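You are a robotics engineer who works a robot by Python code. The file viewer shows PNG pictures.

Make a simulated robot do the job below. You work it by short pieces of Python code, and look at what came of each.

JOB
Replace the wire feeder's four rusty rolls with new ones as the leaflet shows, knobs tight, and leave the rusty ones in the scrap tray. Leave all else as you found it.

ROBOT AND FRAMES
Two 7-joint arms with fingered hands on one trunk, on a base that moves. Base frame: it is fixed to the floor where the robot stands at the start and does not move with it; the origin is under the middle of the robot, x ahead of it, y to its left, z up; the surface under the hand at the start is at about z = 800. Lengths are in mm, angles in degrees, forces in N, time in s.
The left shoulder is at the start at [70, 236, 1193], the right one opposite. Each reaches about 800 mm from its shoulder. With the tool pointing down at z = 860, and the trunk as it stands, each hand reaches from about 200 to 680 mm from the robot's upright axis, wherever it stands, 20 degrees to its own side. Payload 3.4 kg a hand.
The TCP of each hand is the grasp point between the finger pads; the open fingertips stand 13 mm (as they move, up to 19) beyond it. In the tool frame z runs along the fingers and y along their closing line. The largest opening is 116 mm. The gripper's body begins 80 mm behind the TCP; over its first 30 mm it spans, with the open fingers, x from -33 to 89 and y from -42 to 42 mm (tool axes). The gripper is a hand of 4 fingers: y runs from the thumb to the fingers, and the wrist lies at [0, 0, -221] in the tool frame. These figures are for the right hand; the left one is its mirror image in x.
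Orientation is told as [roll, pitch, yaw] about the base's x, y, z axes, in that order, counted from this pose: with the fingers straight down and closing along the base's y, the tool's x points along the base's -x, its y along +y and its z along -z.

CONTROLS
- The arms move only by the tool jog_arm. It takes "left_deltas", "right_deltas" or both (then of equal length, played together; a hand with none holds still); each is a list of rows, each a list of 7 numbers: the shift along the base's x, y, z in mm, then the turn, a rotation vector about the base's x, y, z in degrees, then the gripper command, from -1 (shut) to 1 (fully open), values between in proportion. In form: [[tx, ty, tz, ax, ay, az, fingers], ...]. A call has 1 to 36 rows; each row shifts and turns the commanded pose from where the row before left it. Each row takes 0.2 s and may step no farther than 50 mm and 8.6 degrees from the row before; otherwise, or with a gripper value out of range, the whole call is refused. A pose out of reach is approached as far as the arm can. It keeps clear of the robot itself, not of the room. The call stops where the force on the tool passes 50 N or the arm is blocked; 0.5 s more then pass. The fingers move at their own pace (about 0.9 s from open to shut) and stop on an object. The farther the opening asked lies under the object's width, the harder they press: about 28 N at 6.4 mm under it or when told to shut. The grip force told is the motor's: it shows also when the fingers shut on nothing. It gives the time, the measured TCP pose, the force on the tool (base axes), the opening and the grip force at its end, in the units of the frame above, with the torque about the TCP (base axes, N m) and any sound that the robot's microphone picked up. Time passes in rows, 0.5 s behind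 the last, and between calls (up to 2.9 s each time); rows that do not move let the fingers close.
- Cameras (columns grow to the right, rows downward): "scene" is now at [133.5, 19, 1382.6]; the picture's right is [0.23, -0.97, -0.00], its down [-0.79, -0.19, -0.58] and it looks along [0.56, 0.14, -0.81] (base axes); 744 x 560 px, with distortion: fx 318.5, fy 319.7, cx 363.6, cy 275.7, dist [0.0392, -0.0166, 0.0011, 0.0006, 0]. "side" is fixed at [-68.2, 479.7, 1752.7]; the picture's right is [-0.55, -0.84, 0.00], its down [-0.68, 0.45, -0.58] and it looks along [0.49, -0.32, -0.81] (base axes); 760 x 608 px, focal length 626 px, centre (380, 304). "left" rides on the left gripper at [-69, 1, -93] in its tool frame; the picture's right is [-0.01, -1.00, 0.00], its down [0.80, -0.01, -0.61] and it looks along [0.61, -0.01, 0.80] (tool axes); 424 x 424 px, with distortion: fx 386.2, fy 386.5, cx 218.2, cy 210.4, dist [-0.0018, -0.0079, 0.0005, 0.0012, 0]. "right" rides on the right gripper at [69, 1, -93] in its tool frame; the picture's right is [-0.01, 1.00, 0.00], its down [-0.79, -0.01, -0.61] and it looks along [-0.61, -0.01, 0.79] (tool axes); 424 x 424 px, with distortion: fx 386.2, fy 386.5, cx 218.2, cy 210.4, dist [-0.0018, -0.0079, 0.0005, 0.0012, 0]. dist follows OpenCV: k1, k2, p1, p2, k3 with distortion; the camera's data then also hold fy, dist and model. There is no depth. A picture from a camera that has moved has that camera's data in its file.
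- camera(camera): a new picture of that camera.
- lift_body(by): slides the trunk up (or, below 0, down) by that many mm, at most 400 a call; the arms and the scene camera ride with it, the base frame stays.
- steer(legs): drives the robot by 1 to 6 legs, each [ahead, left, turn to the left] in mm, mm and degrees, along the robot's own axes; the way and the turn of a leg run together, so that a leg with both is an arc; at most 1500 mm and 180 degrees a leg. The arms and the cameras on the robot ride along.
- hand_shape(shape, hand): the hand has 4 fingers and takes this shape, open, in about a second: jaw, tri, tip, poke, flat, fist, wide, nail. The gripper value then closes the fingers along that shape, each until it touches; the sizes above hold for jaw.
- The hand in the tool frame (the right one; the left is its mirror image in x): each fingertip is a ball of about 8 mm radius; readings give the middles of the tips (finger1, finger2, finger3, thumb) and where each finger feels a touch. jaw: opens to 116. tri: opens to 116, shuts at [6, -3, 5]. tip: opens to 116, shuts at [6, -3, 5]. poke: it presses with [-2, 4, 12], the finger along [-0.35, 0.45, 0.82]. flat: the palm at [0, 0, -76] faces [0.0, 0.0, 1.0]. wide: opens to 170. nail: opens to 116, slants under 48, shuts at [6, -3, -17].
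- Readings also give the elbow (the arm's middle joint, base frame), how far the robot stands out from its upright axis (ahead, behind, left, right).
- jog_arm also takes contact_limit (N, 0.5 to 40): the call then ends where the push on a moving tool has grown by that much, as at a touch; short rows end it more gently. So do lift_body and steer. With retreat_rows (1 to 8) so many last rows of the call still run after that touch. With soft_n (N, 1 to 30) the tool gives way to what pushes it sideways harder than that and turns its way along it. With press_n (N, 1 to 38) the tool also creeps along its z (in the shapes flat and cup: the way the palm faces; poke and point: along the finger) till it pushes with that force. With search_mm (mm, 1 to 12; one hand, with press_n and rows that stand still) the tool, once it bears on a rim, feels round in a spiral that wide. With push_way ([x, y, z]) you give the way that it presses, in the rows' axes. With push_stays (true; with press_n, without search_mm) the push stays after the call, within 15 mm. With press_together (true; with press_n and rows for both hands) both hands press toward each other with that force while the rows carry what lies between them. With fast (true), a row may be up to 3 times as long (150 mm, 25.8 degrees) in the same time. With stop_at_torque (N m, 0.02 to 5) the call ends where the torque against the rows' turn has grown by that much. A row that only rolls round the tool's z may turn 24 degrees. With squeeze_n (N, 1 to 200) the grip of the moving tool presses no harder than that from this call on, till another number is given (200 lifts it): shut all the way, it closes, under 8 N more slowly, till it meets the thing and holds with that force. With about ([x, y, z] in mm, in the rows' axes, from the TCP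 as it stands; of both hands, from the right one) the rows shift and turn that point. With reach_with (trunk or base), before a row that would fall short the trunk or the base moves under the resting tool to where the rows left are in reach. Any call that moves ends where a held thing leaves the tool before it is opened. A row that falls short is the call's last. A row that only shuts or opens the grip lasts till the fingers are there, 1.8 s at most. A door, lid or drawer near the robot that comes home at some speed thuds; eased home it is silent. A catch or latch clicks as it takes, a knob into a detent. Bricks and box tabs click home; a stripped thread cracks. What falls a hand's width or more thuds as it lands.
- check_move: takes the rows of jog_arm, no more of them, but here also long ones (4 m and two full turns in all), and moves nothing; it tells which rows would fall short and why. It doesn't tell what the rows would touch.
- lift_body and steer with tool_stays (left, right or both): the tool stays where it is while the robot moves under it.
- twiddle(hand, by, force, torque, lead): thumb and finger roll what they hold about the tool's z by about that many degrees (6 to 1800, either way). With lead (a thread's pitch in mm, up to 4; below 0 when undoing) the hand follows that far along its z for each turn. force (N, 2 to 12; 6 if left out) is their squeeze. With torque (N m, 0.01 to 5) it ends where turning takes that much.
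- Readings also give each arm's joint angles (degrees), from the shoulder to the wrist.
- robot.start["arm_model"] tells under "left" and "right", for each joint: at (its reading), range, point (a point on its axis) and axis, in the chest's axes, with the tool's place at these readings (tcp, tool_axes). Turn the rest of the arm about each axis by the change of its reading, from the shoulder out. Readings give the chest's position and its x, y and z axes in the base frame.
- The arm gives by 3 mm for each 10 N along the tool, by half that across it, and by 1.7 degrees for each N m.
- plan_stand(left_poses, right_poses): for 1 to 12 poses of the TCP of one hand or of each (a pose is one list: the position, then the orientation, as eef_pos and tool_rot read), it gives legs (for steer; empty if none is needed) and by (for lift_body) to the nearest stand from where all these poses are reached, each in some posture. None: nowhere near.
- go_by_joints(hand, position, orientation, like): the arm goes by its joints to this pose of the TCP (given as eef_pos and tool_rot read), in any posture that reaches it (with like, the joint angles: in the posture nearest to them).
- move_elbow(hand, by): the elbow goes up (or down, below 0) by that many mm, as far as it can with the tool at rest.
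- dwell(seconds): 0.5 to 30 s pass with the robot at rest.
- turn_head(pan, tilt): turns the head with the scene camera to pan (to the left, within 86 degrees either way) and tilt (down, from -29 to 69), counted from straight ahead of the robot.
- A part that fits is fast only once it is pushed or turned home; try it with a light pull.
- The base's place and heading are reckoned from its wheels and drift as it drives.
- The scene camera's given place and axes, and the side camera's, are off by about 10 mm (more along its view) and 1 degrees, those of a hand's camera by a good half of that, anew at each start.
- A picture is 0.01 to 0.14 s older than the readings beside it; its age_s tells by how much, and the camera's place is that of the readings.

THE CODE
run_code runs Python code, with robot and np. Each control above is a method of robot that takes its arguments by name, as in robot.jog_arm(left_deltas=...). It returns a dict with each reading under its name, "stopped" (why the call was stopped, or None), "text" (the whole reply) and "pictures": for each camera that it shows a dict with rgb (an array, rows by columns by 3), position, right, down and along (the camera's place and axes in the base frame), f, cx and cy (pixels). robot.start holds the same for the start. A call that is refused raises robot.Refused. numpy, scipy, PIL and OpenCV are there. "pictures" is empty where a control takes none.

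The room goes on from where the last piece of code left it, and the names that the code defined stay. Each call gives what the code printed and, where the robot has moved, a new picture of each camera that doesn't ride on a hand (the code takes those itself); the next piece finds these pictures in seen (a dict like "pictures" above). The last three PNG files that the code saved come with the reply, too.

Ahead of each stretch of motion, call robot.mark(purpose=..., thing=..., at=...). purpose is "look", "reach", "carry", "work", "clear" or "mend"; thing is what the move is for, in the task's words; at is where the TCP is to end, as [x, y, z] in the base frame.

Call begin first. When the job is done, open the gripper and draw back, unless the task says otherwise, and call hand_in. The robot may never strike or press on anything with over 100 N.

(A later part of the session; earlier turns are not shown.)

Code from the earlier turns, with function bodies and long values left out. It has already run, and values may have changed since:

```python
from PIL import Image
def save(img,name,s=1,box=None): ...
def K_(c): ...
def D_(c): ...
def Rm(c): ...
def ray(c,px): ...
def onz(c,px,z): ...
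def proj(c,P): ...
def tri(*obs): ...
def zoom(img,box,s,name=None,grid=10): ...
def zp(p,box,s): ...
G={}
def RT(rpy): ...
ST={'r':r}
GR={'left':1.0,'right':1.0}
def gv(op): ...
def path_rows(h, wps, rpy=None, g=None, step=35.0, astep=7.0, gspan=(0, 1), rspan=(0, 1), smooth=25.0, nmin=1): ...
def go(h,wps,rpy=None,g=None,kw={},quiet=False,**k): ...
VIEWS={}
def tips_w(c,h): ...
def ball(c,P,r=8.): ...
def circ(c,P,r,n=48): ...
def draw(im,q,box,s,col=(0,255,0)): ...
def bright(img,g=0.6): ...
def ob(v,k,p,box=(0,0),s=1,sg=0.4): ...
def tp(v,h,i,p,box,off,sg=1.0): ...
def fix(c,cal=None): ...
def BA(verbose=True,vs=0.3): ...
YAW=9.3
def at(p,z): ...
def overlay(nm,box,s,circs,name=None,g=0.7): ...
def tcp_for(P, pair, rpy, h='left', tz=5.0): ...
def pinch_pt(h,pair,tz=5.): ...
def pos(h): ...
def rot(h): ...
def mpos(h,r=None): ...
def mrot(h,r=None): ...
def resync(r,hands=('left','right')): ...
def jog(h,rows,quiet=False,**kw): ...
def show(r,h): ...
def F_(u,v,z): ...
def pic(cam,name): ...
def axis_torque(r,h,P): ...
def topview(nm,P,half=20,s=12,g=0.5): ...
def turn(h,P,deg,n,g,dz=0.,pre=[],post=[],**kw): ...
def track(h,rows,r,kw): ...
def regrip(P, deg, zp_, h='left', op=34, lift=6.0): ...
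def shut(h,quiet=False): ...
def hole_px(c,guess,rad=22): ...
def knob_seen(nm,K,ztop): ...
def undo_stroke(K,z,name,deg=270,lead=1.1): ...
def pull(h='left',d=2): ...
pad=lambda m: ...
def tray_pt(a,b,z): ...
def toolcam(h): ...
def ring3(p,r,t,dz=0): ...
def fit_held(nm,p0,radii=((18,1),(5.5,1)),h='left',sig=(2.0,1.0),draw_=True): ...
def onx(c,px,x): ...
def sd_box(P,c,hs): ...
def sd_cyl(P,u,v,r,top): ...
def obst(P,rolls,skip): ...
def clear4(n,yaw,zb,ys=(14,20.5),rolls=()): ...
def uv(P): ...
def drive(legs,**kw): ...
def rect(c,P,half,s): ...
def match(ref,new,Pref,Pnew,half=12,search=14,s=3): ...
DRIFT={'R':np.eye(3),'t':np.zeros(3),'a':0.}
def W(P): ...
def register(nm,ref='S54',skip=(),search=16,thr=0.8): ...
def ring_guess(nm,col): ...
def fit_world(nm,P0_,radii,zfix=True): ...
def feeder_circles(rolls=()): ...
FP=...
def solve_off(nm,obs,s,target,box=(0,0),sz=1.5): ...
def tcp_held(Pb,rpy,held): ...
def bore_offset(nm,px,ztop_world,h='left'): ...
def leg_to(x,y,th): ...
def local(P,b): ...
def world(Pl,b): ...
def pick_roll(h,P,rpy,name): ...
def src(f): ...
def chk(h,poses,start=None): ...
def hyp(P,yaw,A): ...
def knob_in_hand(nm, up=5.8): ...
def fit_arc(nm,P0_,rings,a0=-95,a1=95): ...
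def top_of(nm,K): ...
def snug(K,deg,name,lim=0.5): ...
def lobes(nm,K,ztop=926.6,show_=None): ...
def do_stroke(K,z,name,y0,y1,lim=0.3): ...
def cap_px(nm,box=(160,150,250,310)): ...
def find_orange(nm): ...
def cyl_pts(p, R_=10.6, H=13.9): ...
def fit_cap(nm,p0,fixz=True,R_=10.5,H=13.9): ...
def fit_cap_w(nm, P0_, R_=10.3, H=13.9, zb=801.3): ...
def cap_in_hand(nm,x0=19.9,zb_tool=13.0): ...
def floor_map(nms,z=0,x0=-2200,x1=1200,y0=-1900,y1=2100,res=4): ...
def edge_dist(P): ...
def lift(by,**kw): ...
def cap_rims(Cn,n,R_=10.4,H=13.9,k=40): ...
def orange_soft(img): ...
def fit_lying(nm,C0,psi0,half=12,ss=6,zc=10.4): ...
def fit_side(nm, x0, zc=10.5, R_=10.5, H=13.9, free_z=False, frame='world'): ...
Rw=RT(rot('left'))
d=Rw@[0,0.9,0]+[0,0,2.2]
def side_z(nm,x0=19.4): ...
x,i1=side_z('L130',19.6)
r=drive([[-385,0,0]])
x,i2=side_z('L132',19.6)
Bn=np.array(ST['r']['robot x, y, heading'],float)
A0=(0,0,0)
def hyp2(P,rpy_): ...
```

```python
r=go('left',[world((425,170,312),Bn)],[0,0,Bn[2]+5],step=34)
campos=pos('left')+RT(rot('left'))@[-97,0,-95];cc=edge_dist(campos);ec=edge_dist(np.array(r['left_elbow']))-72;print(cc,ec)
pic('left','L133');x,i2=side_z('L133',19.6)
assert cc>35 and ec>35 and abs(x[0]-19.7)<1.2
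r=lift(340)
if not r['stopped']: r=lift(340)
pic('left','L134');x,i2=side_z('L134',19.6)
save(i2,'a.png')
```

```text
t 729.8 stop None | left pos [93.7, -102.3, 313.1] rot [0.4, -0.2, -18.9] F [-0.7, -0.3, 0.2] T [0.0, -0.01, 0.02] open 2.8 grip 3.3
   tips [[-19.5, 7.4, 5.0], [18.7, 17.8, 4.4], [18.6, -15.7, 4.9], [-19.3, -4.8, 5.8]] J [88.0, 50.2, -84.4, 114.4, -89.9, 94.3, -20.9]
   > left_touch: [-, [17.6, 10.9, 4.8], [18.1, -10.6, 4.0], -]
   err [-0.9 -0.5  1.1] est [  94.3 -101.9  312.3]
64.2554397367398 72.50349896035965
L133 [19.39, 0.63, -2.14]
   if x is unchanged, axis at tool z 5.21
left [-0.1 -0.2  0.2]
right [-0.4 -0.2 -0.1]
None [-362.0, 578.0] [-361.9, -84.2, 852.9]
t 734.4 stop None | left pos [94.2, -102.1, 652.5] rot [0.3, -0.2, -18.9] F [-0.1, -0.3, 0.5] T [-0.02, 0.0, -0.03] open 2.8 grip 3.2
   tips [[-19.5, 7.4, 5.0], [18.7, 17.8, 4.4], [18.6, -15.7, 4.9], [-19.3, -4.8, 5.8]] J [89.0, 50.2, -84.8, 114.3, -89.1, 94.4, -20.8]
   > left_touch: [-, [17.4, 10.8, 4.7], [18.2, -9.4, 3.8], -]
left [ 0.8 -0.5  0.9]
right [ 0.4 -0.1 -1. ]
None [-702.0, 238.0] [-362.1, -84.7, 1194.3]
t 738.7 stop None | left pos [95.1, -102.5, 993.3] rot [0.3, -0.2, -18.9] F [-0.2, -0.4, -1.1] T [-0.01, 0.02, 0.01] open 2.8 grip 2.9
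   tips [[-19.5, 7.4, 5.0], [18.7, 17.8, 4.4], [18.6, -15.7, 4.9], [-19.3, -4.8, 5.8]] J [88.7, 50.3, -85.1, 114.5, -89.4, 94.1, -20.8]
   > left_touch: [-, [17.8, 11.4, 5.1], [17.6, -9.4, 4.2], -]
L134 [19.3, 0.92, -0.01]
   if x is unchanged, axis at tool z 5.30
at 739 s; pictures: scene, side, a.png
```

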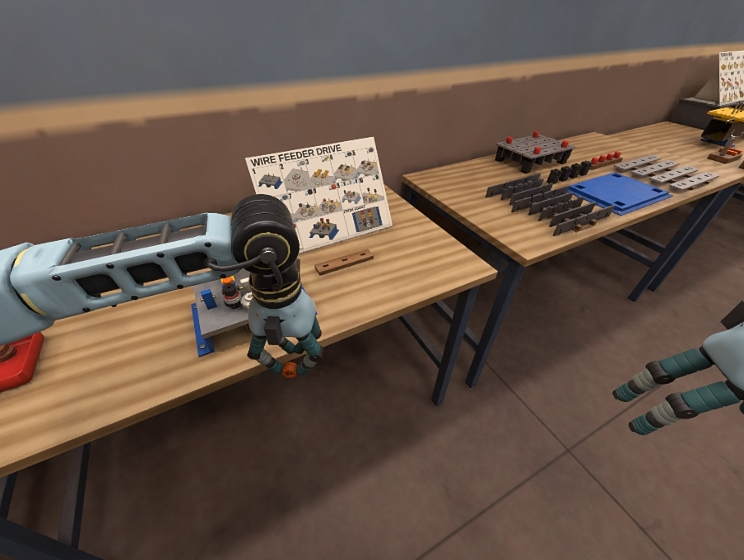

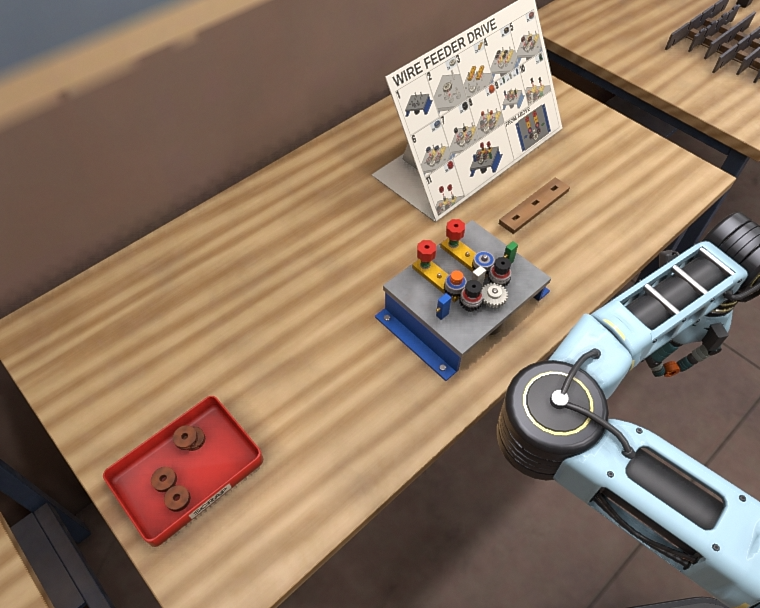

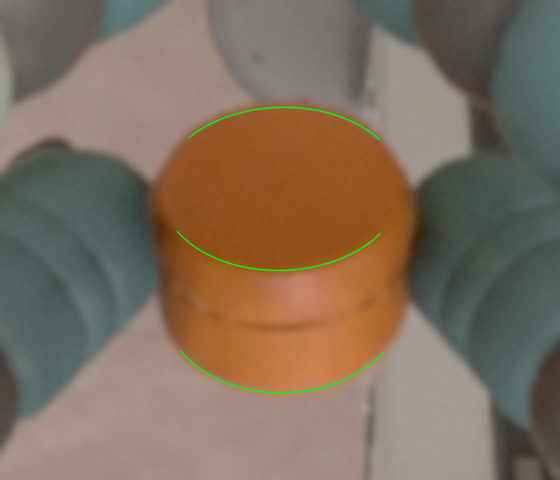

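```python
r=drive([leg_to(0,0,0)])
r=robot.turn_head(pan=13.4,tilt=54.4);ST['r']=r
c=pic('scene','S135');register('S135',skip=('nR1','nR2','nB2','nB1'),search=24)
pic('left','L135');x,i2=side_z('L135',19.6)
rpy=[0,-72,-22];Ps=np.array([555.,228,811.5])
Ph=tcp_for(at(Ps,826),19.6,rpy)
r=chk('left',[(tcp_for((520,215,900),19.6,[0,-45,-12]),[0,-45,-12]),(Ph,rpy),(Ph-[0,0,18],rpy)])
assert 'every row is in reach' in r['text'] and abs(x[0]-19.5)<1.5
r=go('left',[(530,220,905),Ph],rpy,step=22,smooth=40,rspan=(0,.92))
print(r['left_elbow'])
pic('left','L136');x,i2=side_z('L136',19.6)
save(bright(VIEWS['L136']['rgb'],.7),'a.png',2)
```

```text
left e [ 4.  -2.4 -0.2]
right e [ 6.8 -2.3 -0.2]
base [ 0.1  1.4 -0.9] None chest [5.8, -1.4, 1195.2]
t 741.7 stop None | left pos [431.8, 161.9, 992.5] rot [-0.1, 0.2, 4.2] F [0.1, -0.3, -0.6] T [-0.01, 0.0, -0.02] open 2.8 grip 2.9
   tips [[-19.5, 7.4, 5.0], [18.7, 17.8, 4.4], [18.6, -15.7, 4.9], [-19.3, -4.8, 5.8]] J [88.6, 50.3, -84.9, 114.2, -89.0, 93.9, -21.0]
   > left_touch: [-, [17.9, 10.3, 4.4], [17.8, -9.8, 4.9], -]
drift deg 0.53 at feeder [-1.  -3.3  0. ]
[(('redL', 0.98), [-0.0, 0.0]), (('redR', 0.98), [0.1, 0.0]), (('blue', 0.94), [-0.3, -0.1]), (('green', 0.98), [0.2, -0.2]), (('white', 0.98), [0.5, -0.4]), (('gear', 0.89), [-0.1, 0.2]), (('boltFL', 0.95), [-0.1, 0.2]), (('boltNL', 0.99), [0.2, -0.1]), (('h1', 0.98), [-0.1, 0.1]), (('h2', 0.99), [-0.2, -0.0]), (('h3', 0.98), [-0.0, 0.1])]
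L135 [19.38, 0.93, -0.27]
   if x is unchanged, axis at tool z 5.22
every row is in reach
left fingertips at the last pose, as now bent (base frame): [[568.0, 230.0, 845.0], [561.0, 245.0, 809.0], [549.0, 213.0, 809.0], [564.0, 219.0, 845.0]]
t 747.3 stop None | left pos [557.8, 226.8, 846.9] rot [-1.0, -72.0, -21.2] F [1.2, -0.3, -0.3] T [0.01, -0.03, -0.02] open 2.5 grip 3.2
   tips [[-19.5, 7.4, 5.0], [18.6, 18.9, 3.6], [18.9, -16.4, 4.2], [-19.3, -4.8, 5.8]] J [-5.2, 44.6, -21.8, 102.9, -165.0, 8.4, -65.1]
   > left_touch: [-, [18.0, 10.9, 4.6], [18.0, -10.4, 3.1], -]
   err [ 1.6 -0.7  0.7] est [556.6 227.3 846.4]
[87.2, 419.3, 991.1]
L136 [18.24, 0.96, -8.97]
   if x is unchanged, axis at tool z 6.39
at 747 s; pictures: scene, side, a.png
```

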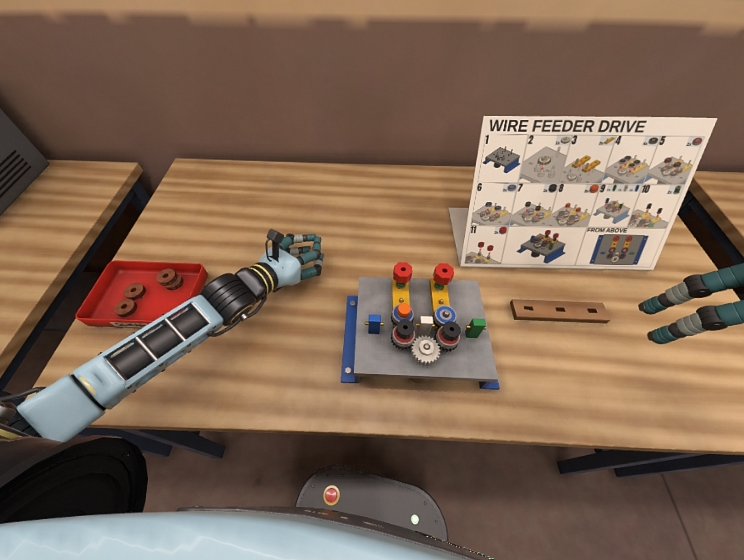

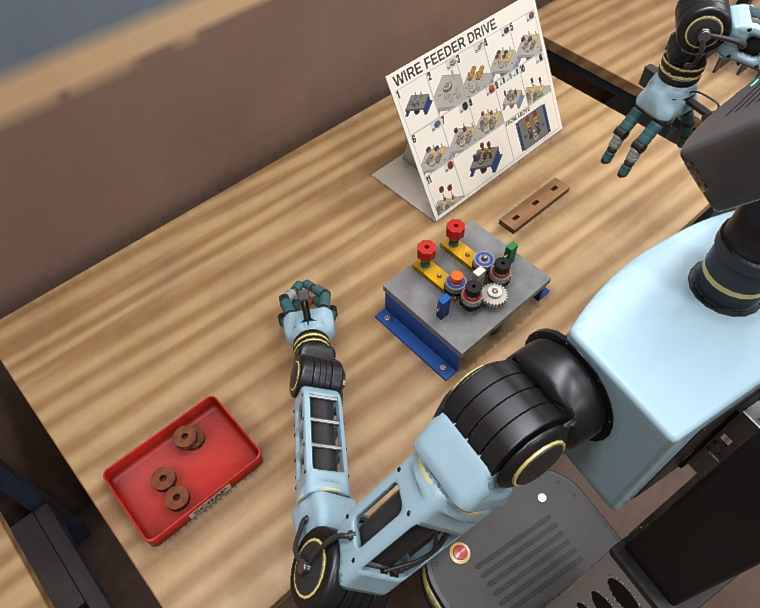

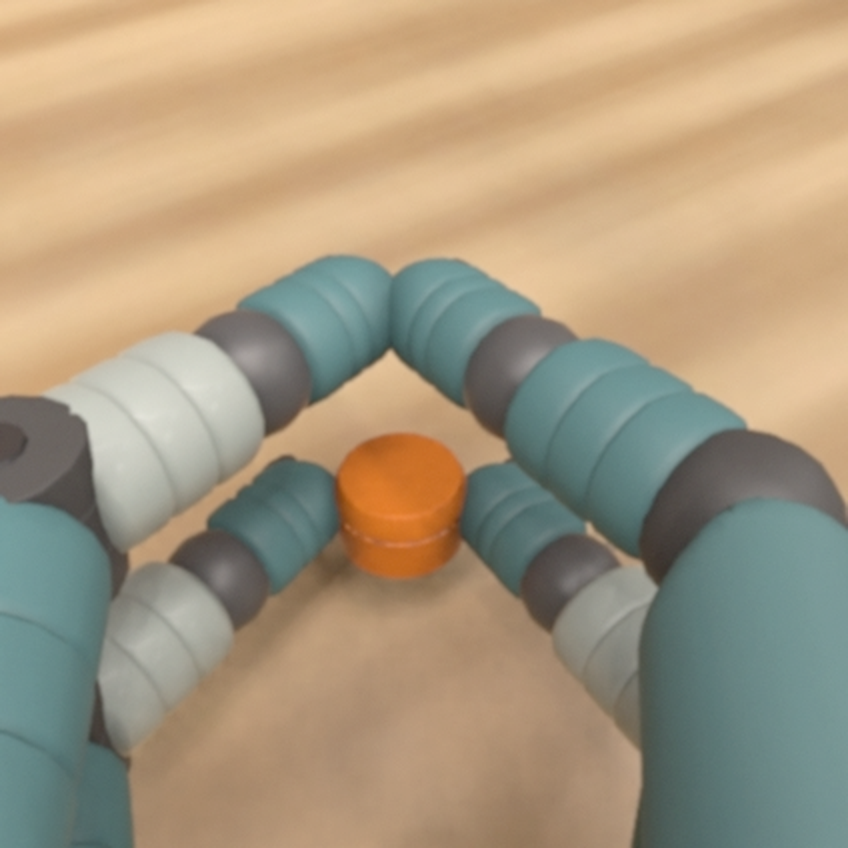

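```python
rows=[[0,0,-3,0,0,0,-1]]*3+[[0,0,-1.2,0,0,0,-1]]*8
r=jog('left',rows,contact_limit=2)
print('pinch',pinch_pt('left',19))
pic('left','L137')
assert pinch_pt('left',19)[2]<814
r=jog('left',[[0,0,0,0,0,0,gv(16)],[0,0,0,0,0,0,gv(22)],[0,0,0,0,0,0,gv(31)],[0,0,0,0,0,0,gv(31)]])
pic('left','L138')
save(np.hstack([bright(VIEWS[n]['rgb'],.7)[160:340,90:310] for n in ('L137','L138')]),'a.png',3)
```

```text
t 749.9 stop None | left pos [556.0, 226.6, 829.1] rot [-1.0, -72.0, -21.3] F [0.3, -0.8, 0.0] T [-0.02, -0.03, 0.0] open 2.5 grip 3.4
   tips [[-19.5, 7.4, 5.0], [18.6, 18.9, 3.6], [18.9, -16.4, 4.2], [-19.3, -4.8, 5.8]] J [-6.3, 39.8, -19.6, 99.3, -145.1, 6.9, -89.7]
   > left_touch: [-, [18.1, 11.1, 5.1], [17.4, -9.9, 4.4], -]
   err [-0.6 -0.7  1.3] est [556.5 227.2 828.1]
pinch [555.4 227.5 808.5]
t 751.6 stop None | left pos [555.9, 226.5, 828.9] rot [-1.0, -71.9, -21.2] F [0.3, 0.8, -0.2] T [0.0, 0.01, 0.0] open 31.2 grip 0.2
   tips [[-18.8, 23.8, 4.9], [18.7, 24.8, 4.5], [18.4, -23.0, 3.8], [-18.8, -24.2, 5.2]] J [-6.3, 39.8, -19.6, 99.3, -145.1, 6.9, -89.6]
   > left_mean force: [0.0, 0.16, 0.0]
   > right_mean force: [-0.07, 0.07, 0.01]
   err [-0.6 -0.7  0.8] est [556.3 227.  828.3]
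at 752 s; pictures: scene, side, a.png
```

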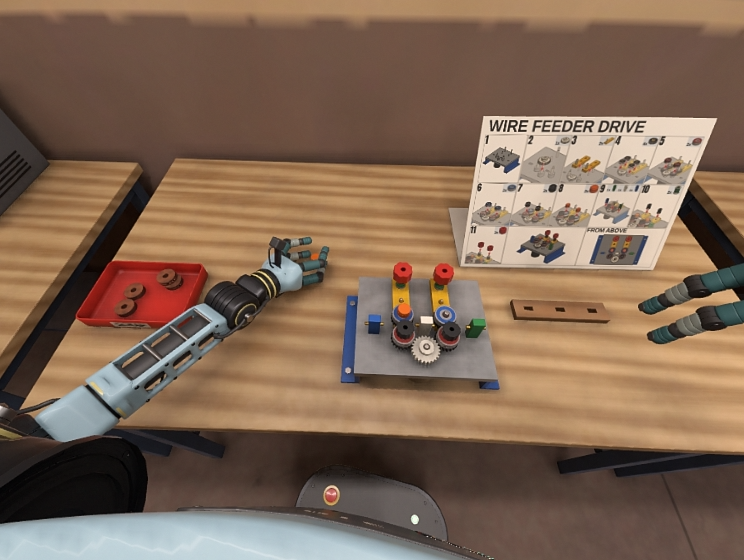

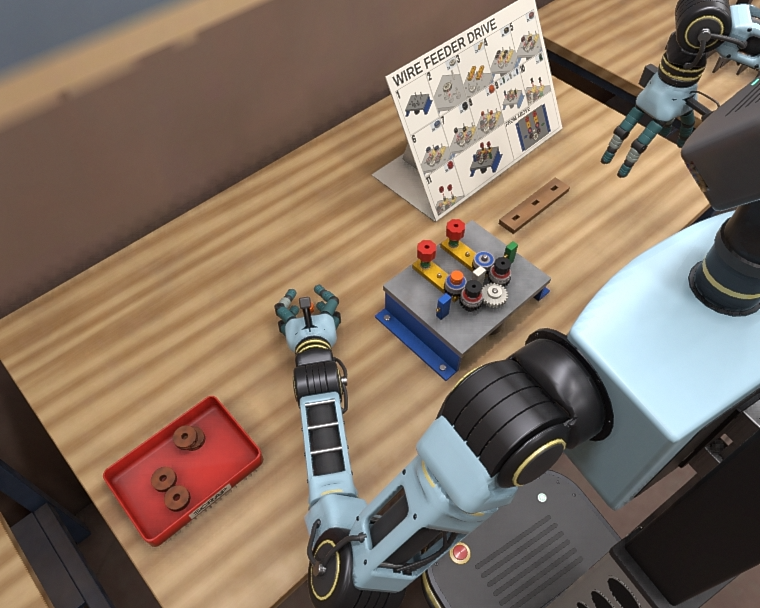

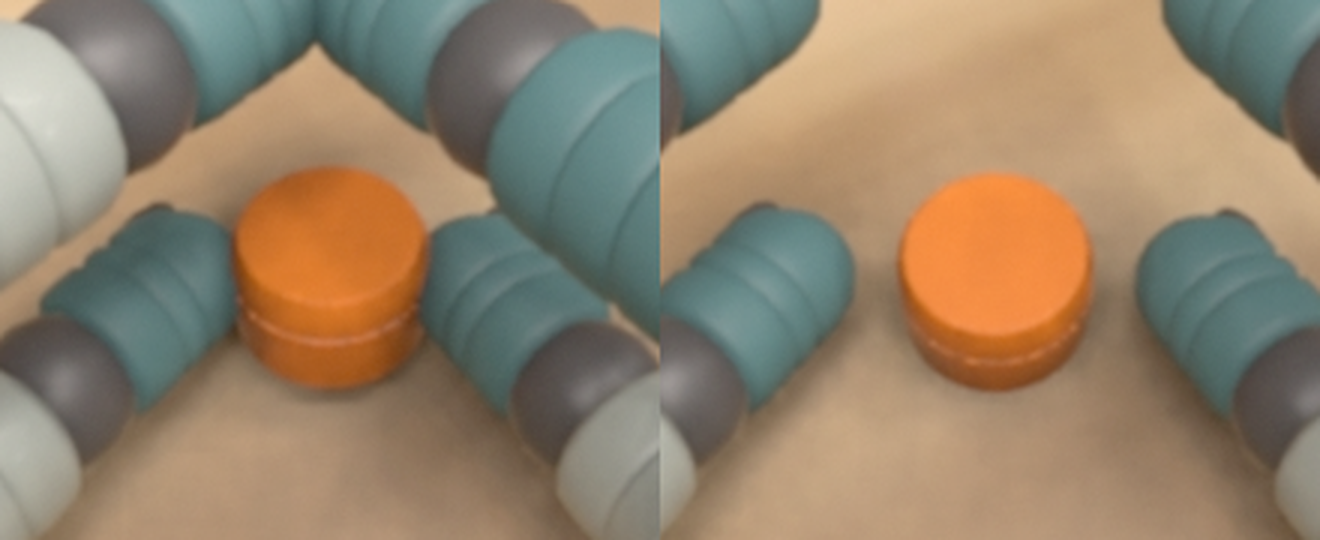

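```python
Cq=onz(fix(VIEWS['L138']),(201.5,244.5),815.4);print(Cq)
YW=YAW+DRIFT['a'];rpy=[0,0,YW]
robot.mark(purpose='reach',thing='right orange cap',at=tcp_for(at(Cq,809.3),19,rpy).tolist())
p=pos('left');Ph=tcp_for(at(Cq,833),19,rpy)
rows=path_rows('left',[at(p,868),(Ph[0]-3,Ph[1],862),Ph],rpy,gv(30),step=14,astep=6,smooth=14,rspan=(0.12,0.9))
r=robot.check_move(left_deltas=rows);print(len(rows),r['text'][:300])
assert 'every row is in reach' in r['text']
r=jog('left',rows)
pic('left','L139');Cq,i1=fit_cap_w('L139',Cq)
save(i1,'a.png')
```

```text
[554.9 227.5 815.4]
20 every row is in reach
left fingertips at the last pose, as now bent (base frame): [[588.0, 257.0, 833.0], [550.0, 252.0, 833.0], [558.0, 206.0, 834.0], [596.0, 211.0, 833.0]]
t 756.1 stop None | left pos [572.8, 231.7, 838.4] rot [0.0, -0.3, 9.8] F [0.6, 0.0, 0.7] T [-0.01, 0.01, -0.02] open 31.1 grip 0.0
   tips [[-18.8, 23.8, 4.9], [18.7, 24.8, 4.5], [19.0, -24.9, 4.0], [-18.8, -24.2, 5.2]] J [47.3, 24.0, -37.4, 67.3, -137.8, 98.0, -58.4]
   err [-0.9  1.   0.4] est [573.4 231.  838.1]
L139 cap [556.6 226.2] in tool [17.5 -1.8 36.8]
at 756 s; pictures: scene, side, a.png
```

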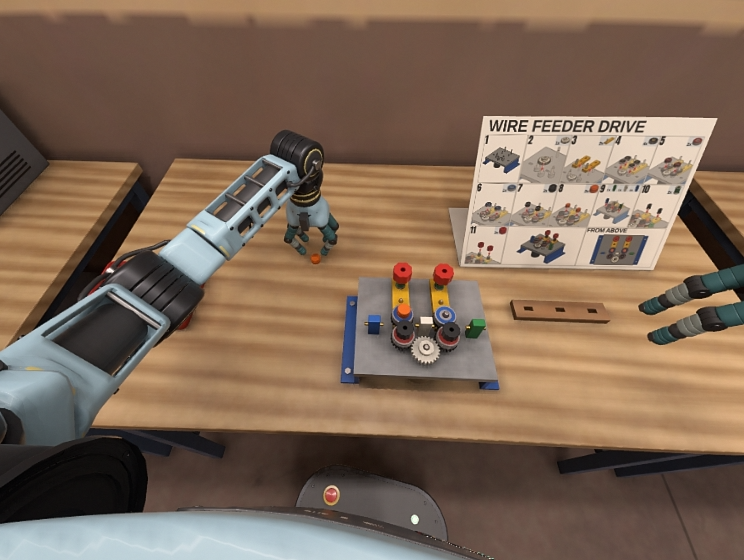

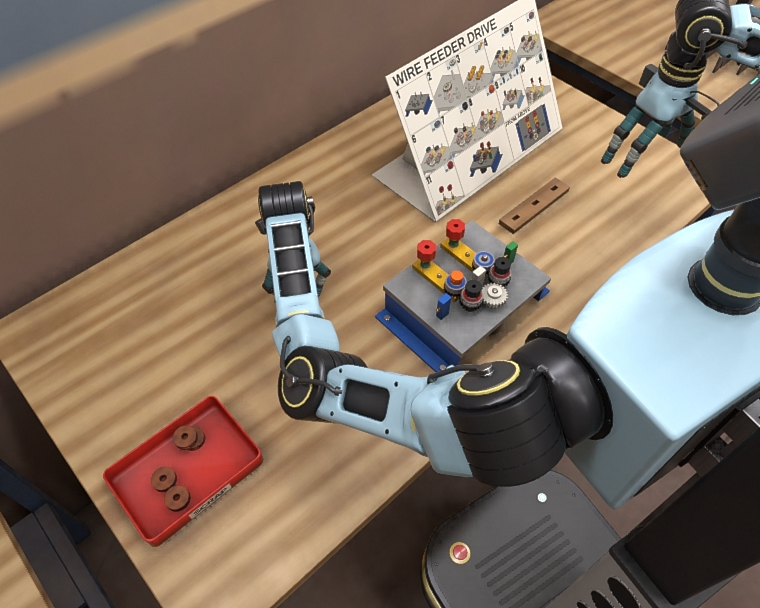

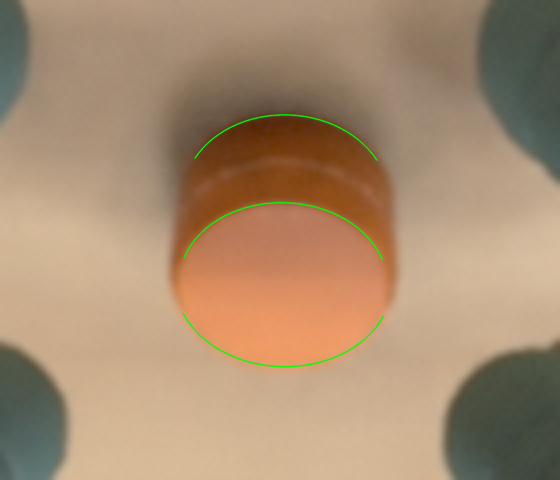

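```python
import inspect
print(Cq, rpy, YW, DRIFT, FP, G)
print(pos('left'), rot('left'))
print(list(VIEWS.keys())[-20:])
```

```text
[556.6 226.2 801.3] [0, 0, np.float64(9.828886384796466)] 9.828886384796466 {'R': array([[ 1., -0.,  0.],
       [ 0.,  1.,  0.],
       [ 0.,  0.,  1.]]), 't': array([-1.2, -6.9,  0. ]), 'a': np.float64(0.5288863847964641)} {'pLt': array([406. ,  18. , 912.5]), 'pRt': array([417.8, -53.2, 912.5]), 'sLt': array([369.1,  11.8, 913.5]), 'sRt': array([380.9, -59.3, 913.5]), 'pLh': array([406.,  18., 893.]), 'pRh': array([417.8, -53.2, 893. ]), 'sLh': array([369.1,  11.8, 893. ]), 'sRh': array([380.9, -59.3, 893. ]), 'white': array([393.7, -20.7, 917.8]), 'blue': array([379.6,  62.4, 917.7]), 'green': array([ 407.1, -103.5,  917.8]), 'redL': array([476.5,  30.1, 932.6]), 'redR': array([488.1, -41.1, 932.6]), 'gear': array([356.2, -26.9, 900.3]), 'cNL': array([300.4,  80.8, 870.5]), 'cNR': array([ 337.7, -144.9,  870.2]), 'cFL': array([487. , 112.2, 870.2]), 'cFR': array([ 525. , -114.3,  870.1]), 'sRs': array([380.9, -59.3, 904.5]), 'sLs': array([369.1,  11.8, 904.5])} {'redL': array([476.5,  30.1, 932.6]), 'redR': array([488.1, -41.1, 932.6]), 'orL': array([406. ,  18. , 918.4]), 'orR': array([417.8, -53.2, 918.3]), 'bkL': array([369.1,  11.8, 926.9]), 'bkR': array([380.9, -59.3, 926.9]), 'gear': array([356.2, -26.9, 900.3]), 'pinL': array([442.7,  24.4, 885.4]), 'pinR': array([454.2, -46.8, 885.4]), 'white': array([393.7, -20.7, 917.8]), 'blue': array([379.6,  62.4, 917.7]), 'green': array([ 407.1, -103.5,  917.8]), 'cFL': array([487. , 112.2, 870.2]), 'cFR': array([ 525. , -114.3,  870.1]), 'cNL': array([300.4,  80.8, 870.5]), 'cNR': array([ 337.7, -144.9,  870.2]), 'boltFL': array([460.8, 120.8, 810.1]), 'boltNL': array([322.6,  98.1, 810.1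]), 'footFL': array([478.9, 136. , 804. ]), 'footNR': array([ 347.8, -170.3,  803.3]), 'bluebaseNL': array([372.8,  70.8, 870.3]), 'leaf': array([605.6, -94.6, 805.8]), 'blueFar': array([759.7, 353.7, 823.7]), 'redFar2': array([888.9, -42.2, 828.6]), 'blueNear': array([ 365. , -289.2,  826.4]), 'h1': array([ 519.8, -231.1,  814. ]), 'h2': array([ 530.1, -292.7,  814. ]), 'h3': array([ 540.6, -353.8,  813.9]), 'k11a': array([ 637.7, -127.7,  851.9]), 'k11b': array([ 637.8, -149.2,  845.3]), 'leafR': array([ 682.4, -510.6,  805.8]), 'nB1': array([764.4, 355.5, 812. ]), 'nB2': array([ 367.1, -291.1,  812. ]), 'nR1': array([781.3, 164.3, 812. ]), 'nR2': array([898.3, -42.5, 812. ])}
[573.4 231.  838.1] [-0.  -0.1  9.8]
['D123', 'S124', 'D124', 'S125', 'S126', 'L126', 'L127', 'L128', 'L129', 'L130', 'L131', 'L132', 'L133', 'L134', 'S135', 'L135', 'L136', 'L137', 'L138', 'L139']
at 756 s; pictures: none, as the robot has not moved
```

```python
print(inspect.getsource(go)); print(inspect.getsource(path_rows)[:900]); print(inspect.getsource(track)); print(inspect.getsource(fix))
Pp=tcp_for(at(Cq,809.3),19,rpy)
ch0=np.array([20,0.5,13.])
Ph=tcp_held(at(W(FP['pRt']),937),rpy,ch0)
print(Pp,Ph)
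r=chk('left',[(Pp,rpy),(Pp+[0,0,20],rpy),(at(Pp+[-20,-30,0],975),rpy),(at(Ph,975),rpy),(Ph,rpy),(at(Ph,915),rpy)])
print(ST['r']['text'][:2500])
```

```text
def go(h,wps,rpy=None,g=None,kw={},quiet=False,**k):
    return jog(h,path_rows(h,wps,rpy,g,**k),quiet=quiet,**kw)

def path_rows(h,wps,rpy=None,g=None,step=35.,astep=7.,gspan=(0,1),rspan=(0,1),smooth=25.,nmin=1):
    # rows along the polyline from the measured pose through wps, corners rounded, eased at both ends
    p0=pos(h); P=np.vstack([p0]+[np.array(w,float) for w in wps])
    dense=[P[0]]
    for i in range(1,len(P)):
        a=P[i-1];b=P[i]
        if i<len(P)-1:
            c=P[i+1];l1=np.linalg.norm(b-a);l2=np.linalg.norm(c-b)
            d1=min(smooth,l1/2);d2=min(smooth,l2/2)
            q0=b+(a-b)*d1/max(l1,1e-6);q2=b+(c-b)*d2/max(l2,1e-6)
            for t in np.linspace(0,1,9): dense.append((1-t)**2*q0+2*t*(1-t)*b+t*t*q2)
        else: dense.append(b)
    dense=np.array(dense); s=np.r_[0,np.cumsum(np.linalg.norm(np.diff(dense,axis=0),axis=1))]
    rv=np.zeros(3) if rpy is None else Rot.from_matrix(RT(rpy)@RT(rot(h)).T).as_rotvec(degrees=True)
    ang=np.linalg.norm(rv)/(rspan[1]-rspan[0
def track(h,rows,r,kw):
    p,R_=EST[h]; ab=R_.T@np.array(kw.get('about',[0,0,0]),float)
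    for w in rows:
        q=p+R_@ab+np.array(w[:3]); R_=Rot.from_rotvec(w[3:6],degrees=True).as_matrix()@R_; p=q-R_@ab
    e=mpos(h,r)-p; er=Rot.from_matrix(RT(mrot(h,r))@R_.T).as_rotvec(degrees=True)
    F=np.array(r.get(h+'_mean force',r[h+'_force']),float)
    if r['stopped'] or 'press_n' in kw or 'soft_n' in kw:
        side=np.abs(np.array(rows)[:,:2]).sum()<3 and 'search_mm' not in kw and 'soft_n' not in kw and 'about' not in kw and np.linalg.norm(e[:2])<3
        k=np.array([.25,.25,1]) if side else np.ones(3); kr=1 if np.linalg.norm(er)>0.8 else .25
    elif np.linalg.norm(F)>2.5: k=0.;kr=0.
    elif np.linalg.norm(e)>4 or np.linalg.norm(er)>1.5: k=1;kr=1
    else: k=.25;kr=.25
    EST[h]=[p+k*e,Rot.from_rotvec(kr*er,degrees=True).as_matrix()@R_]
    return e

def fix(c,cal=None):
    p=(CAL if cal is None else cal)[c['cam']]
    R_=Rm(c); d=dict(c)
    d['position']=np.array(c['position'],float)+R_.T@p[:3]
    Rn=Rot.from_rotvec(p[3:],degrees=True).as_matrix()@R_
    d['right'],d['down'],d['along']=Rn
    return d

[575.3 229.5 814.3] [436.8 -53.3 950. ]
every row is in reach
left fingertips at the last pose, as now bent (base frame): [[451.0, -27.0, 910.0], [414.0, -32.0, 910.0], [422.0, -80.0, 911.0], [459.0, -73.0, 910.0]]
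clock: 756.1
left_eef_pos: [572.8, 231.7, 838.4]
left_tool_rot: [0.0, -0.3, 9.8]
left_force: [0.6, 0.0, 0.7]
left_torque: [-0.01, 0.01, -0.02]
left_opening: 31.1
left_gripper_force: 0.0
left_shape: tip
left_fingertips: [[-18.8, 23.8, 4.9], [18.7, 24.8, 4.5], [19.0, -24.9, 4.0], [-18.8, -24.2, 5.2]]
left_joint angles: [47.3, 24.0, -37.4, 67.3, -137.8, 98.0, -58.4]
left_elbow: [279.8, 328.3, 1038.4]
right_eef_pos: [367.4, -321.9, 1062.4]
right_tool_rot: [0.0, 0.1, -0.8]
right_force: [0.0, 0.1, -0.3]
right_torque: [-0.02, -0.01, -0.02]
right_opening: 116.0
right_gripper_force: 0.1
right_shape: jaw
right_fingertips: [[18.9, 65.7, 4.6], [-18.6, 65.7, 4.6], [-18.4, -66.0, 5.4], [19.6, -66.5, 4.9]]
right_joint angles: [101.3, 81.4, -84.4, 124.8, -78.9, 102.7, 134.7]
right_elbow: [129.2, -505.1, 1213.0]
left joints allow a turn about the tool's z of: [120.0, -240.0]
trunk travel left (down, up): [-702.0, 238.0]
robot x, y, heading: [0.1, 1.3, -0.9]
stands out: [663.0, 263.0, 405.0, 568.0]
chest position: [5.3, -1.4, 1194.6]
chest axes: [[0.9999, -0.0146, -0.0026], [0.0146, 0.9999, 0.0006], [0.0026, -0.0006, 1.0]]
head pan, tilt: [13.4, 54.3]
at 756 s; pictures: scene, side
```

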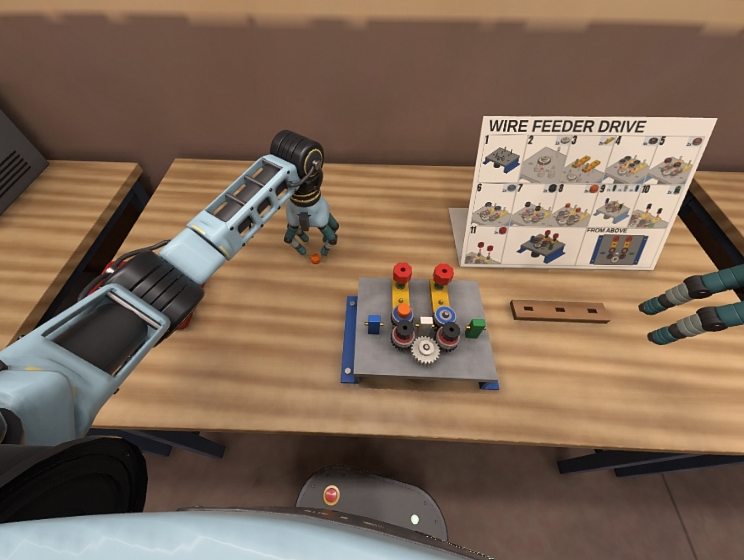

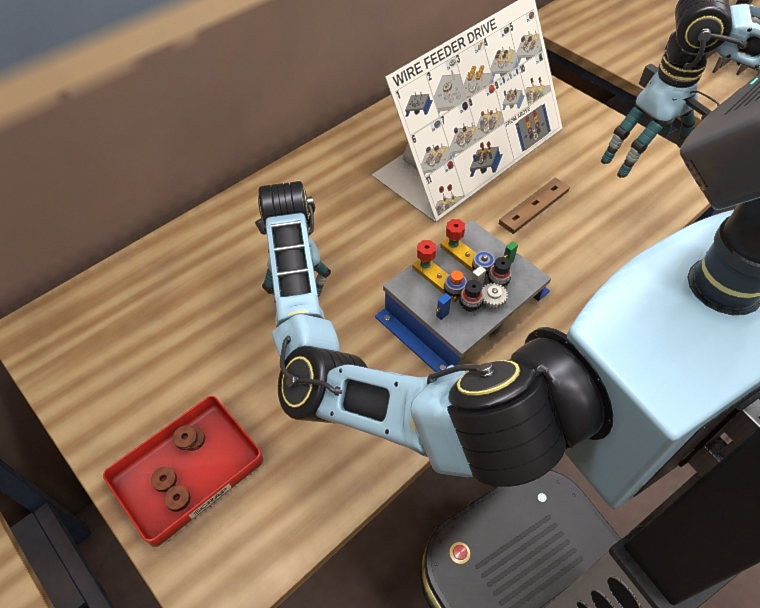

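```python
robot.mark(purpose='reach',thing='orange cap of the right rear roll',at=[float(v) for v in Pp])
r=go('left',[at(Pp,826),Pp+[0,0,0.4]],rpy,step=8,smooth=6,kw=dict(contact_limit=4))
c=pic('left','L140')
q,im=fit_cap_w('L140',Cq)
Image.fromarray(im).save('a.png'); Image.fromarray(bright(c['rgb'],.7)).resize((848,848)).save('b.png')
print(ST['r']['left_fingertips'])
```

```text
t 757.5 stop None | left pos [575.0, 230.3, 814.3] rot [0.0, 0.0, 9.9] F [-0.4, -0.2, 0.3] T [-0.03, -0.01, -0.01] open 31.1 grip 0.1
   tips [[-18.8, 23.8, 4.9], [18.7, 24.8, 4.5], [19.0, -24.9, 4.0], [-18.8, -24.2, 5.2]] J [46.9, 22.7, -38.7, 63.4, -138.4, 94.5, -59.3]
   err [-0.3  0.8 -0.4] est [575.2 229.7 814.6]
L140 cap [557.2 227. ] in tool [18.2  0.5 13.3]
[[-18.8, 23.8, 4.9], [18.7, 24.8, 4.5], [19.0, -24.9, 4.0], [-18.8, -24.2, 5.2]]
at 758 s; pictures: scene, side, a.png, b.png
```

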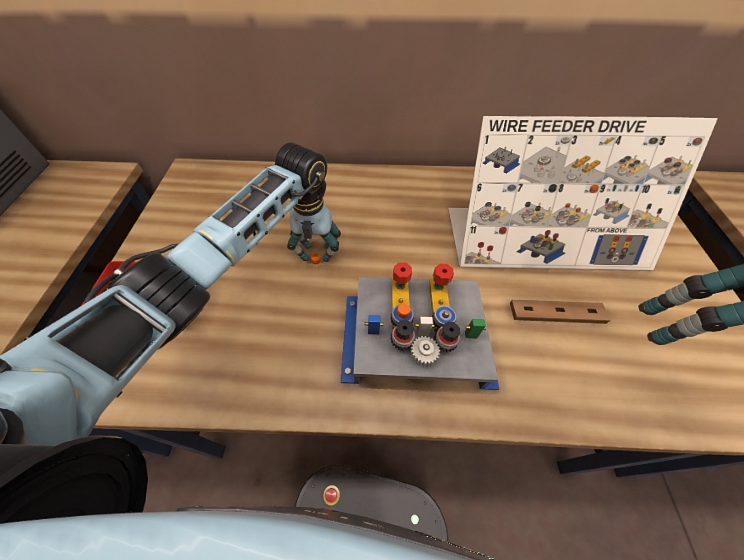

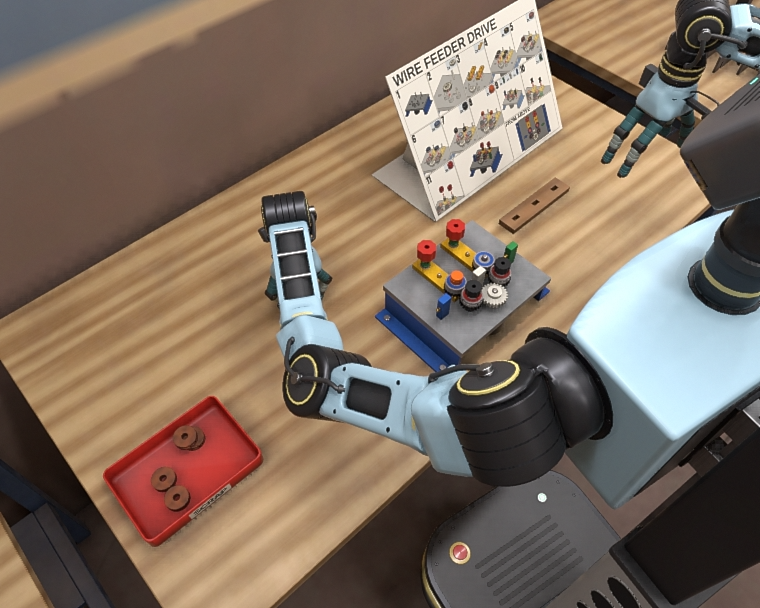

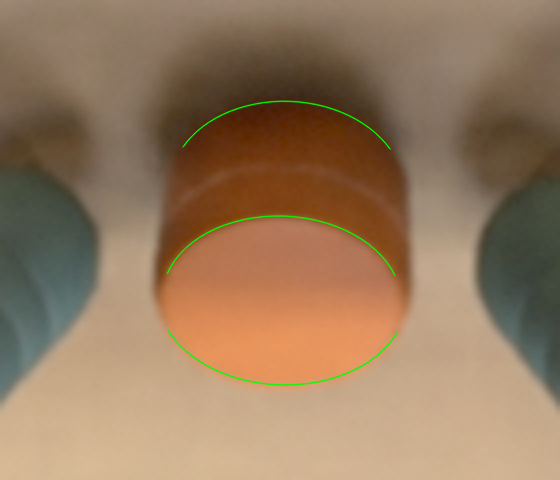

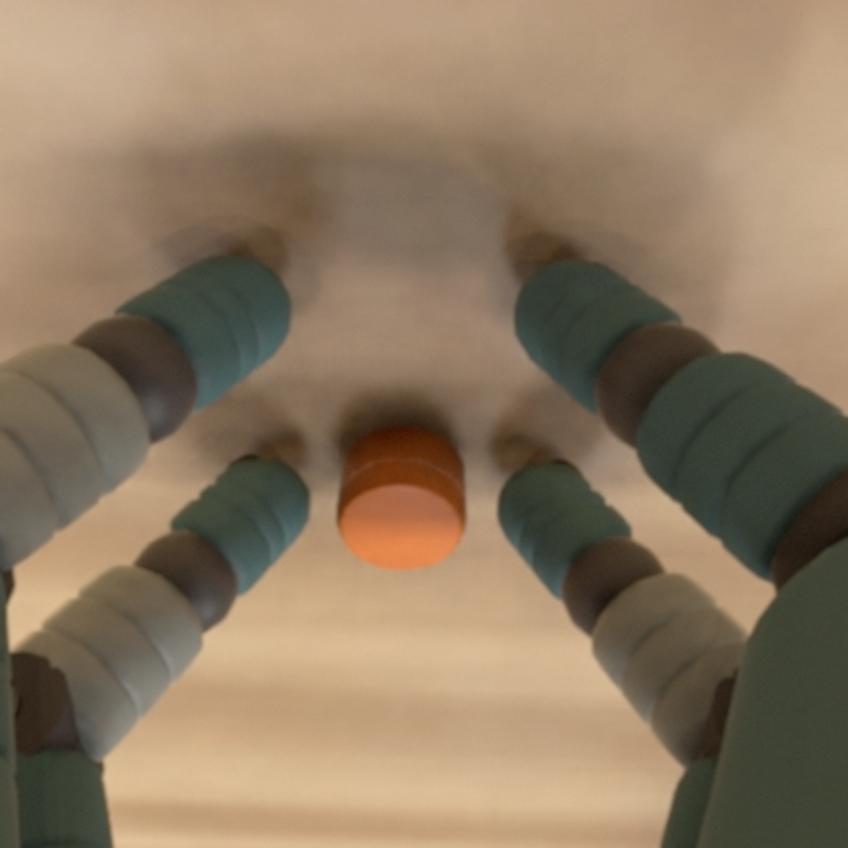

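```python
d=RT(rpy)@np.array([-0.8,0.4,0])
r=jog('left',[[float(d[0]),float(d[1]),0,0,0,0,GR['left']],[0,0,0,0,0,0,-1],[0,0,0,0,0,0,-1]],squeeze_n=4)
print(r['text'][:900])
c=pic('left','L141')
q,im=fit_cap_w('L141',q)
Image.fromarray(im).save('a.png'); Image.fromarray(bright(c['rgb'],.7)).resize((848,848)).save('b.png')
```

```text
t 759.5 stop None | left pos [576.9, 230.0, 814.7] rot [0.0, 0.0, 9.9] F [0.2, 0.1, 0.5] T [0.01, 0.02, -0.01] open 4.6 grip 4.6
   tips [[-19.0, 6.4, 4.2], [18.5, 16.7, 6.1], [19.0, -17.1, 5.0], [-18.9, -6.4, 4.3]] J [47.1, 22.7, -38.7, 63.1, -138.4, 94.3, -59.5]
   > left_mean force: [0.06, -0.25, -0.3]
   > left_touch: [-, [18.7, 11.6, 5.8], [19.3, -10.8, 5.1], -]
   > right_mean force: [-0.12, 0.26, 0.13]
   err [ 1.  -0.2  0.1] est [576.2 230.2 814.6]
clock: 759.5
left_eef_pos: [576.9, 230.0, 814.7]
left_tool_rot: [0.0, 0.0, 9.9]
left_force: [0.2, 0.1, 0.5]
left_mean force: [0.06, -0.25, -0.3]
left_torque: [0.01, 0.02, -0.01]
left_opening: 4.6
left_gripper_force: 4.6
left_shape: tip
left_fingertips: [[-19.0, 6.4, 4.2], [18.5, 16.7, 6.1], [19.0, -17.1, 5.0], [-18.9, -6.4, 4.3]]
left_touch: [-, [18.7, 11.6, 5.8], [19.3, -10.8, 5.1], -]
left_joint angles: [47.1, 22.7, -38.7, 63.1, -138.4, 94.3, -59.5]
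left_elbow: [280.5, 321.2, 1034.8]
right_eef_pos: [367.4, -321.9, 1062.4]
right_tool_rot: [0.0, 0.1, -0.8]
right_force: [-0.6, -0.5, -0.4]
right_mean force: [-0.12, 0.26, 0.13]
right_torque: [0.01, -0.04, 0.02]
right_opening: 116.0
right_gripper_force: 0.0
right_shape: jaw
right_fingertips: [[18.9, 65.7, 4.6], [-18.6, 65.7, 4.6], [-18.4, -66.0, 5.4], [19.6, -66.5, 4.9]]
right_joint angles: [101.3, 81.4, -84.4, 124.8, -78.9, 102.7, 134.7]
ri
L141 cap [557.3 226.9] in tool [19.1 -0.  13.3]
at 759 s; pictures: scene, side, a.png, b.png
```

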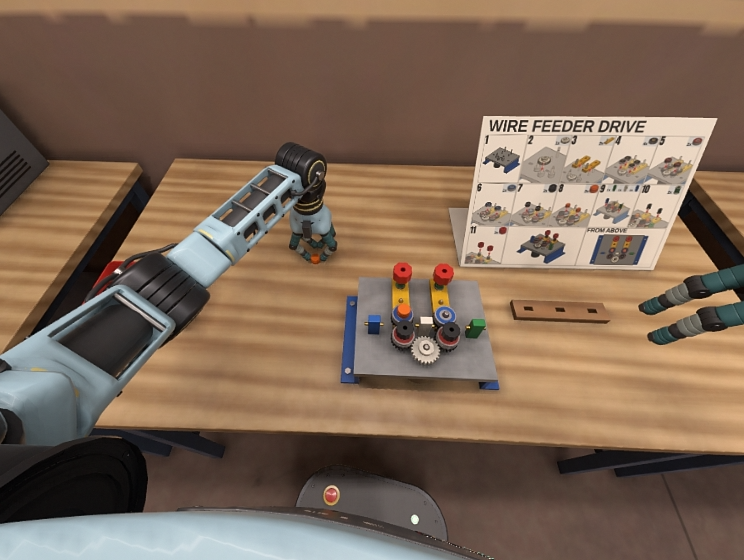

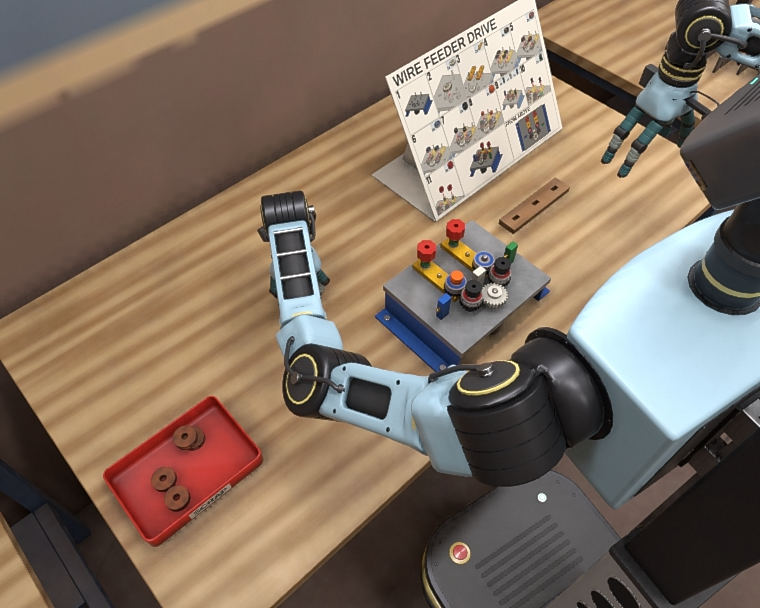

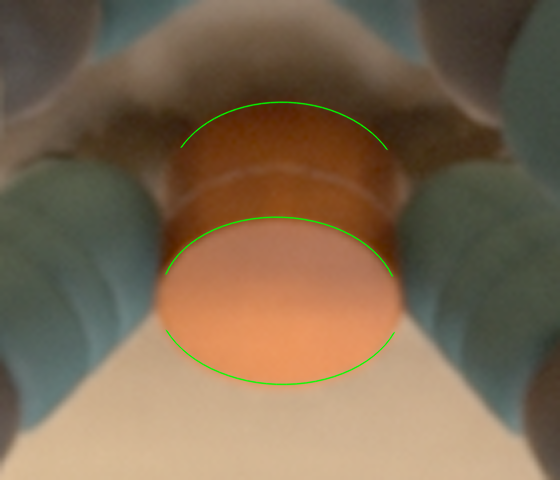

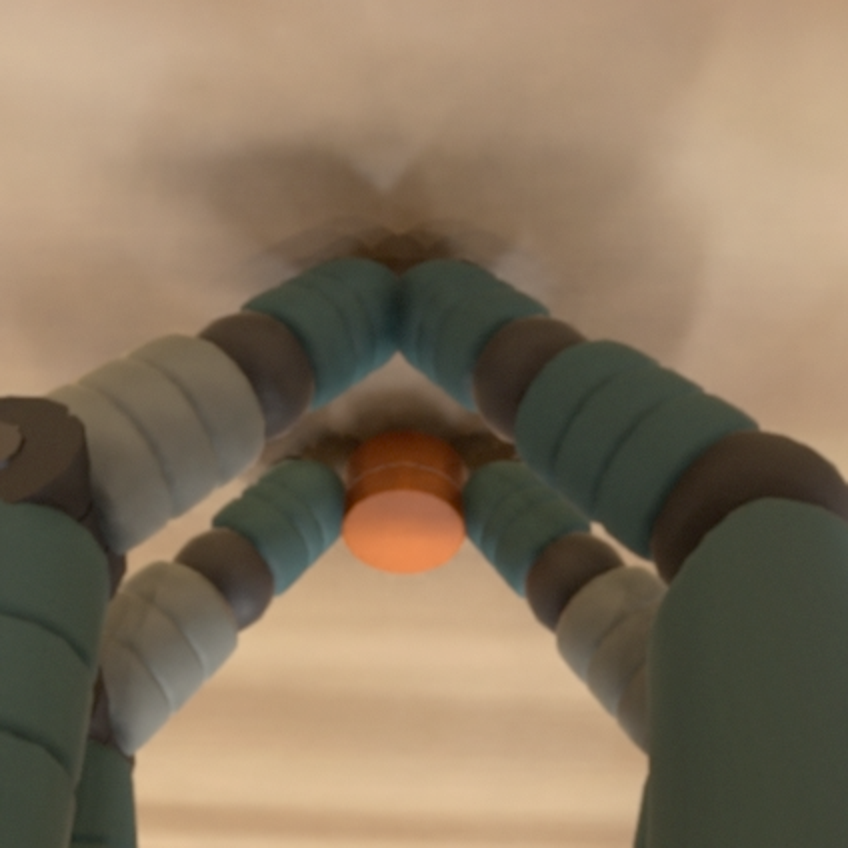

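```python
robot.mark(purpose='carry',thing='orange cap of the right rear roll',at=[float(v) for v in Ph])
r=go('left',[pos('left')+[0,0,30]],rpy,step=8)
c=pic('left','L142')
ch,im=cap_in_hand('L142',x0=19.1,zb_tool=13.3)
print(ch)
Image.fromarray(im).save('a.png'); Image.fromarray(bright(c['rgb'],.7)).resize((848,848)).save('b.png')
```

```text
t 760.9 stop None | left pos [576.0, 230.6, 843.9] rot [0.0, -0.1, 9.9] F [-0.1, -0.4, 0.1] T [0.02, 0.04, 0.0] open 4.4 grip 3.9
   tips [[-19.0, 6.4, 4.2], [18.5, 16.7, 6.1], [19.0, -17.1, 5.0], [-18.9, -6.4, 4.3]] J [48.6, 24.1, -38.2, 67.0, -137.0, 98.5, -58.0]
   > left_touch: [-, [18.7, 11.3, 5.7], [18.8, -10.9, 5.2], -]
   err [-0.2  0.4 -0.7] est [576.1 230.3 844.4]
L142 cap [557.1 227.1] in tool [19.3  0.1 13.3]
[19.3  0.1 13.3]
at 761 s; pictures: scene, side, a.png, b.png
```

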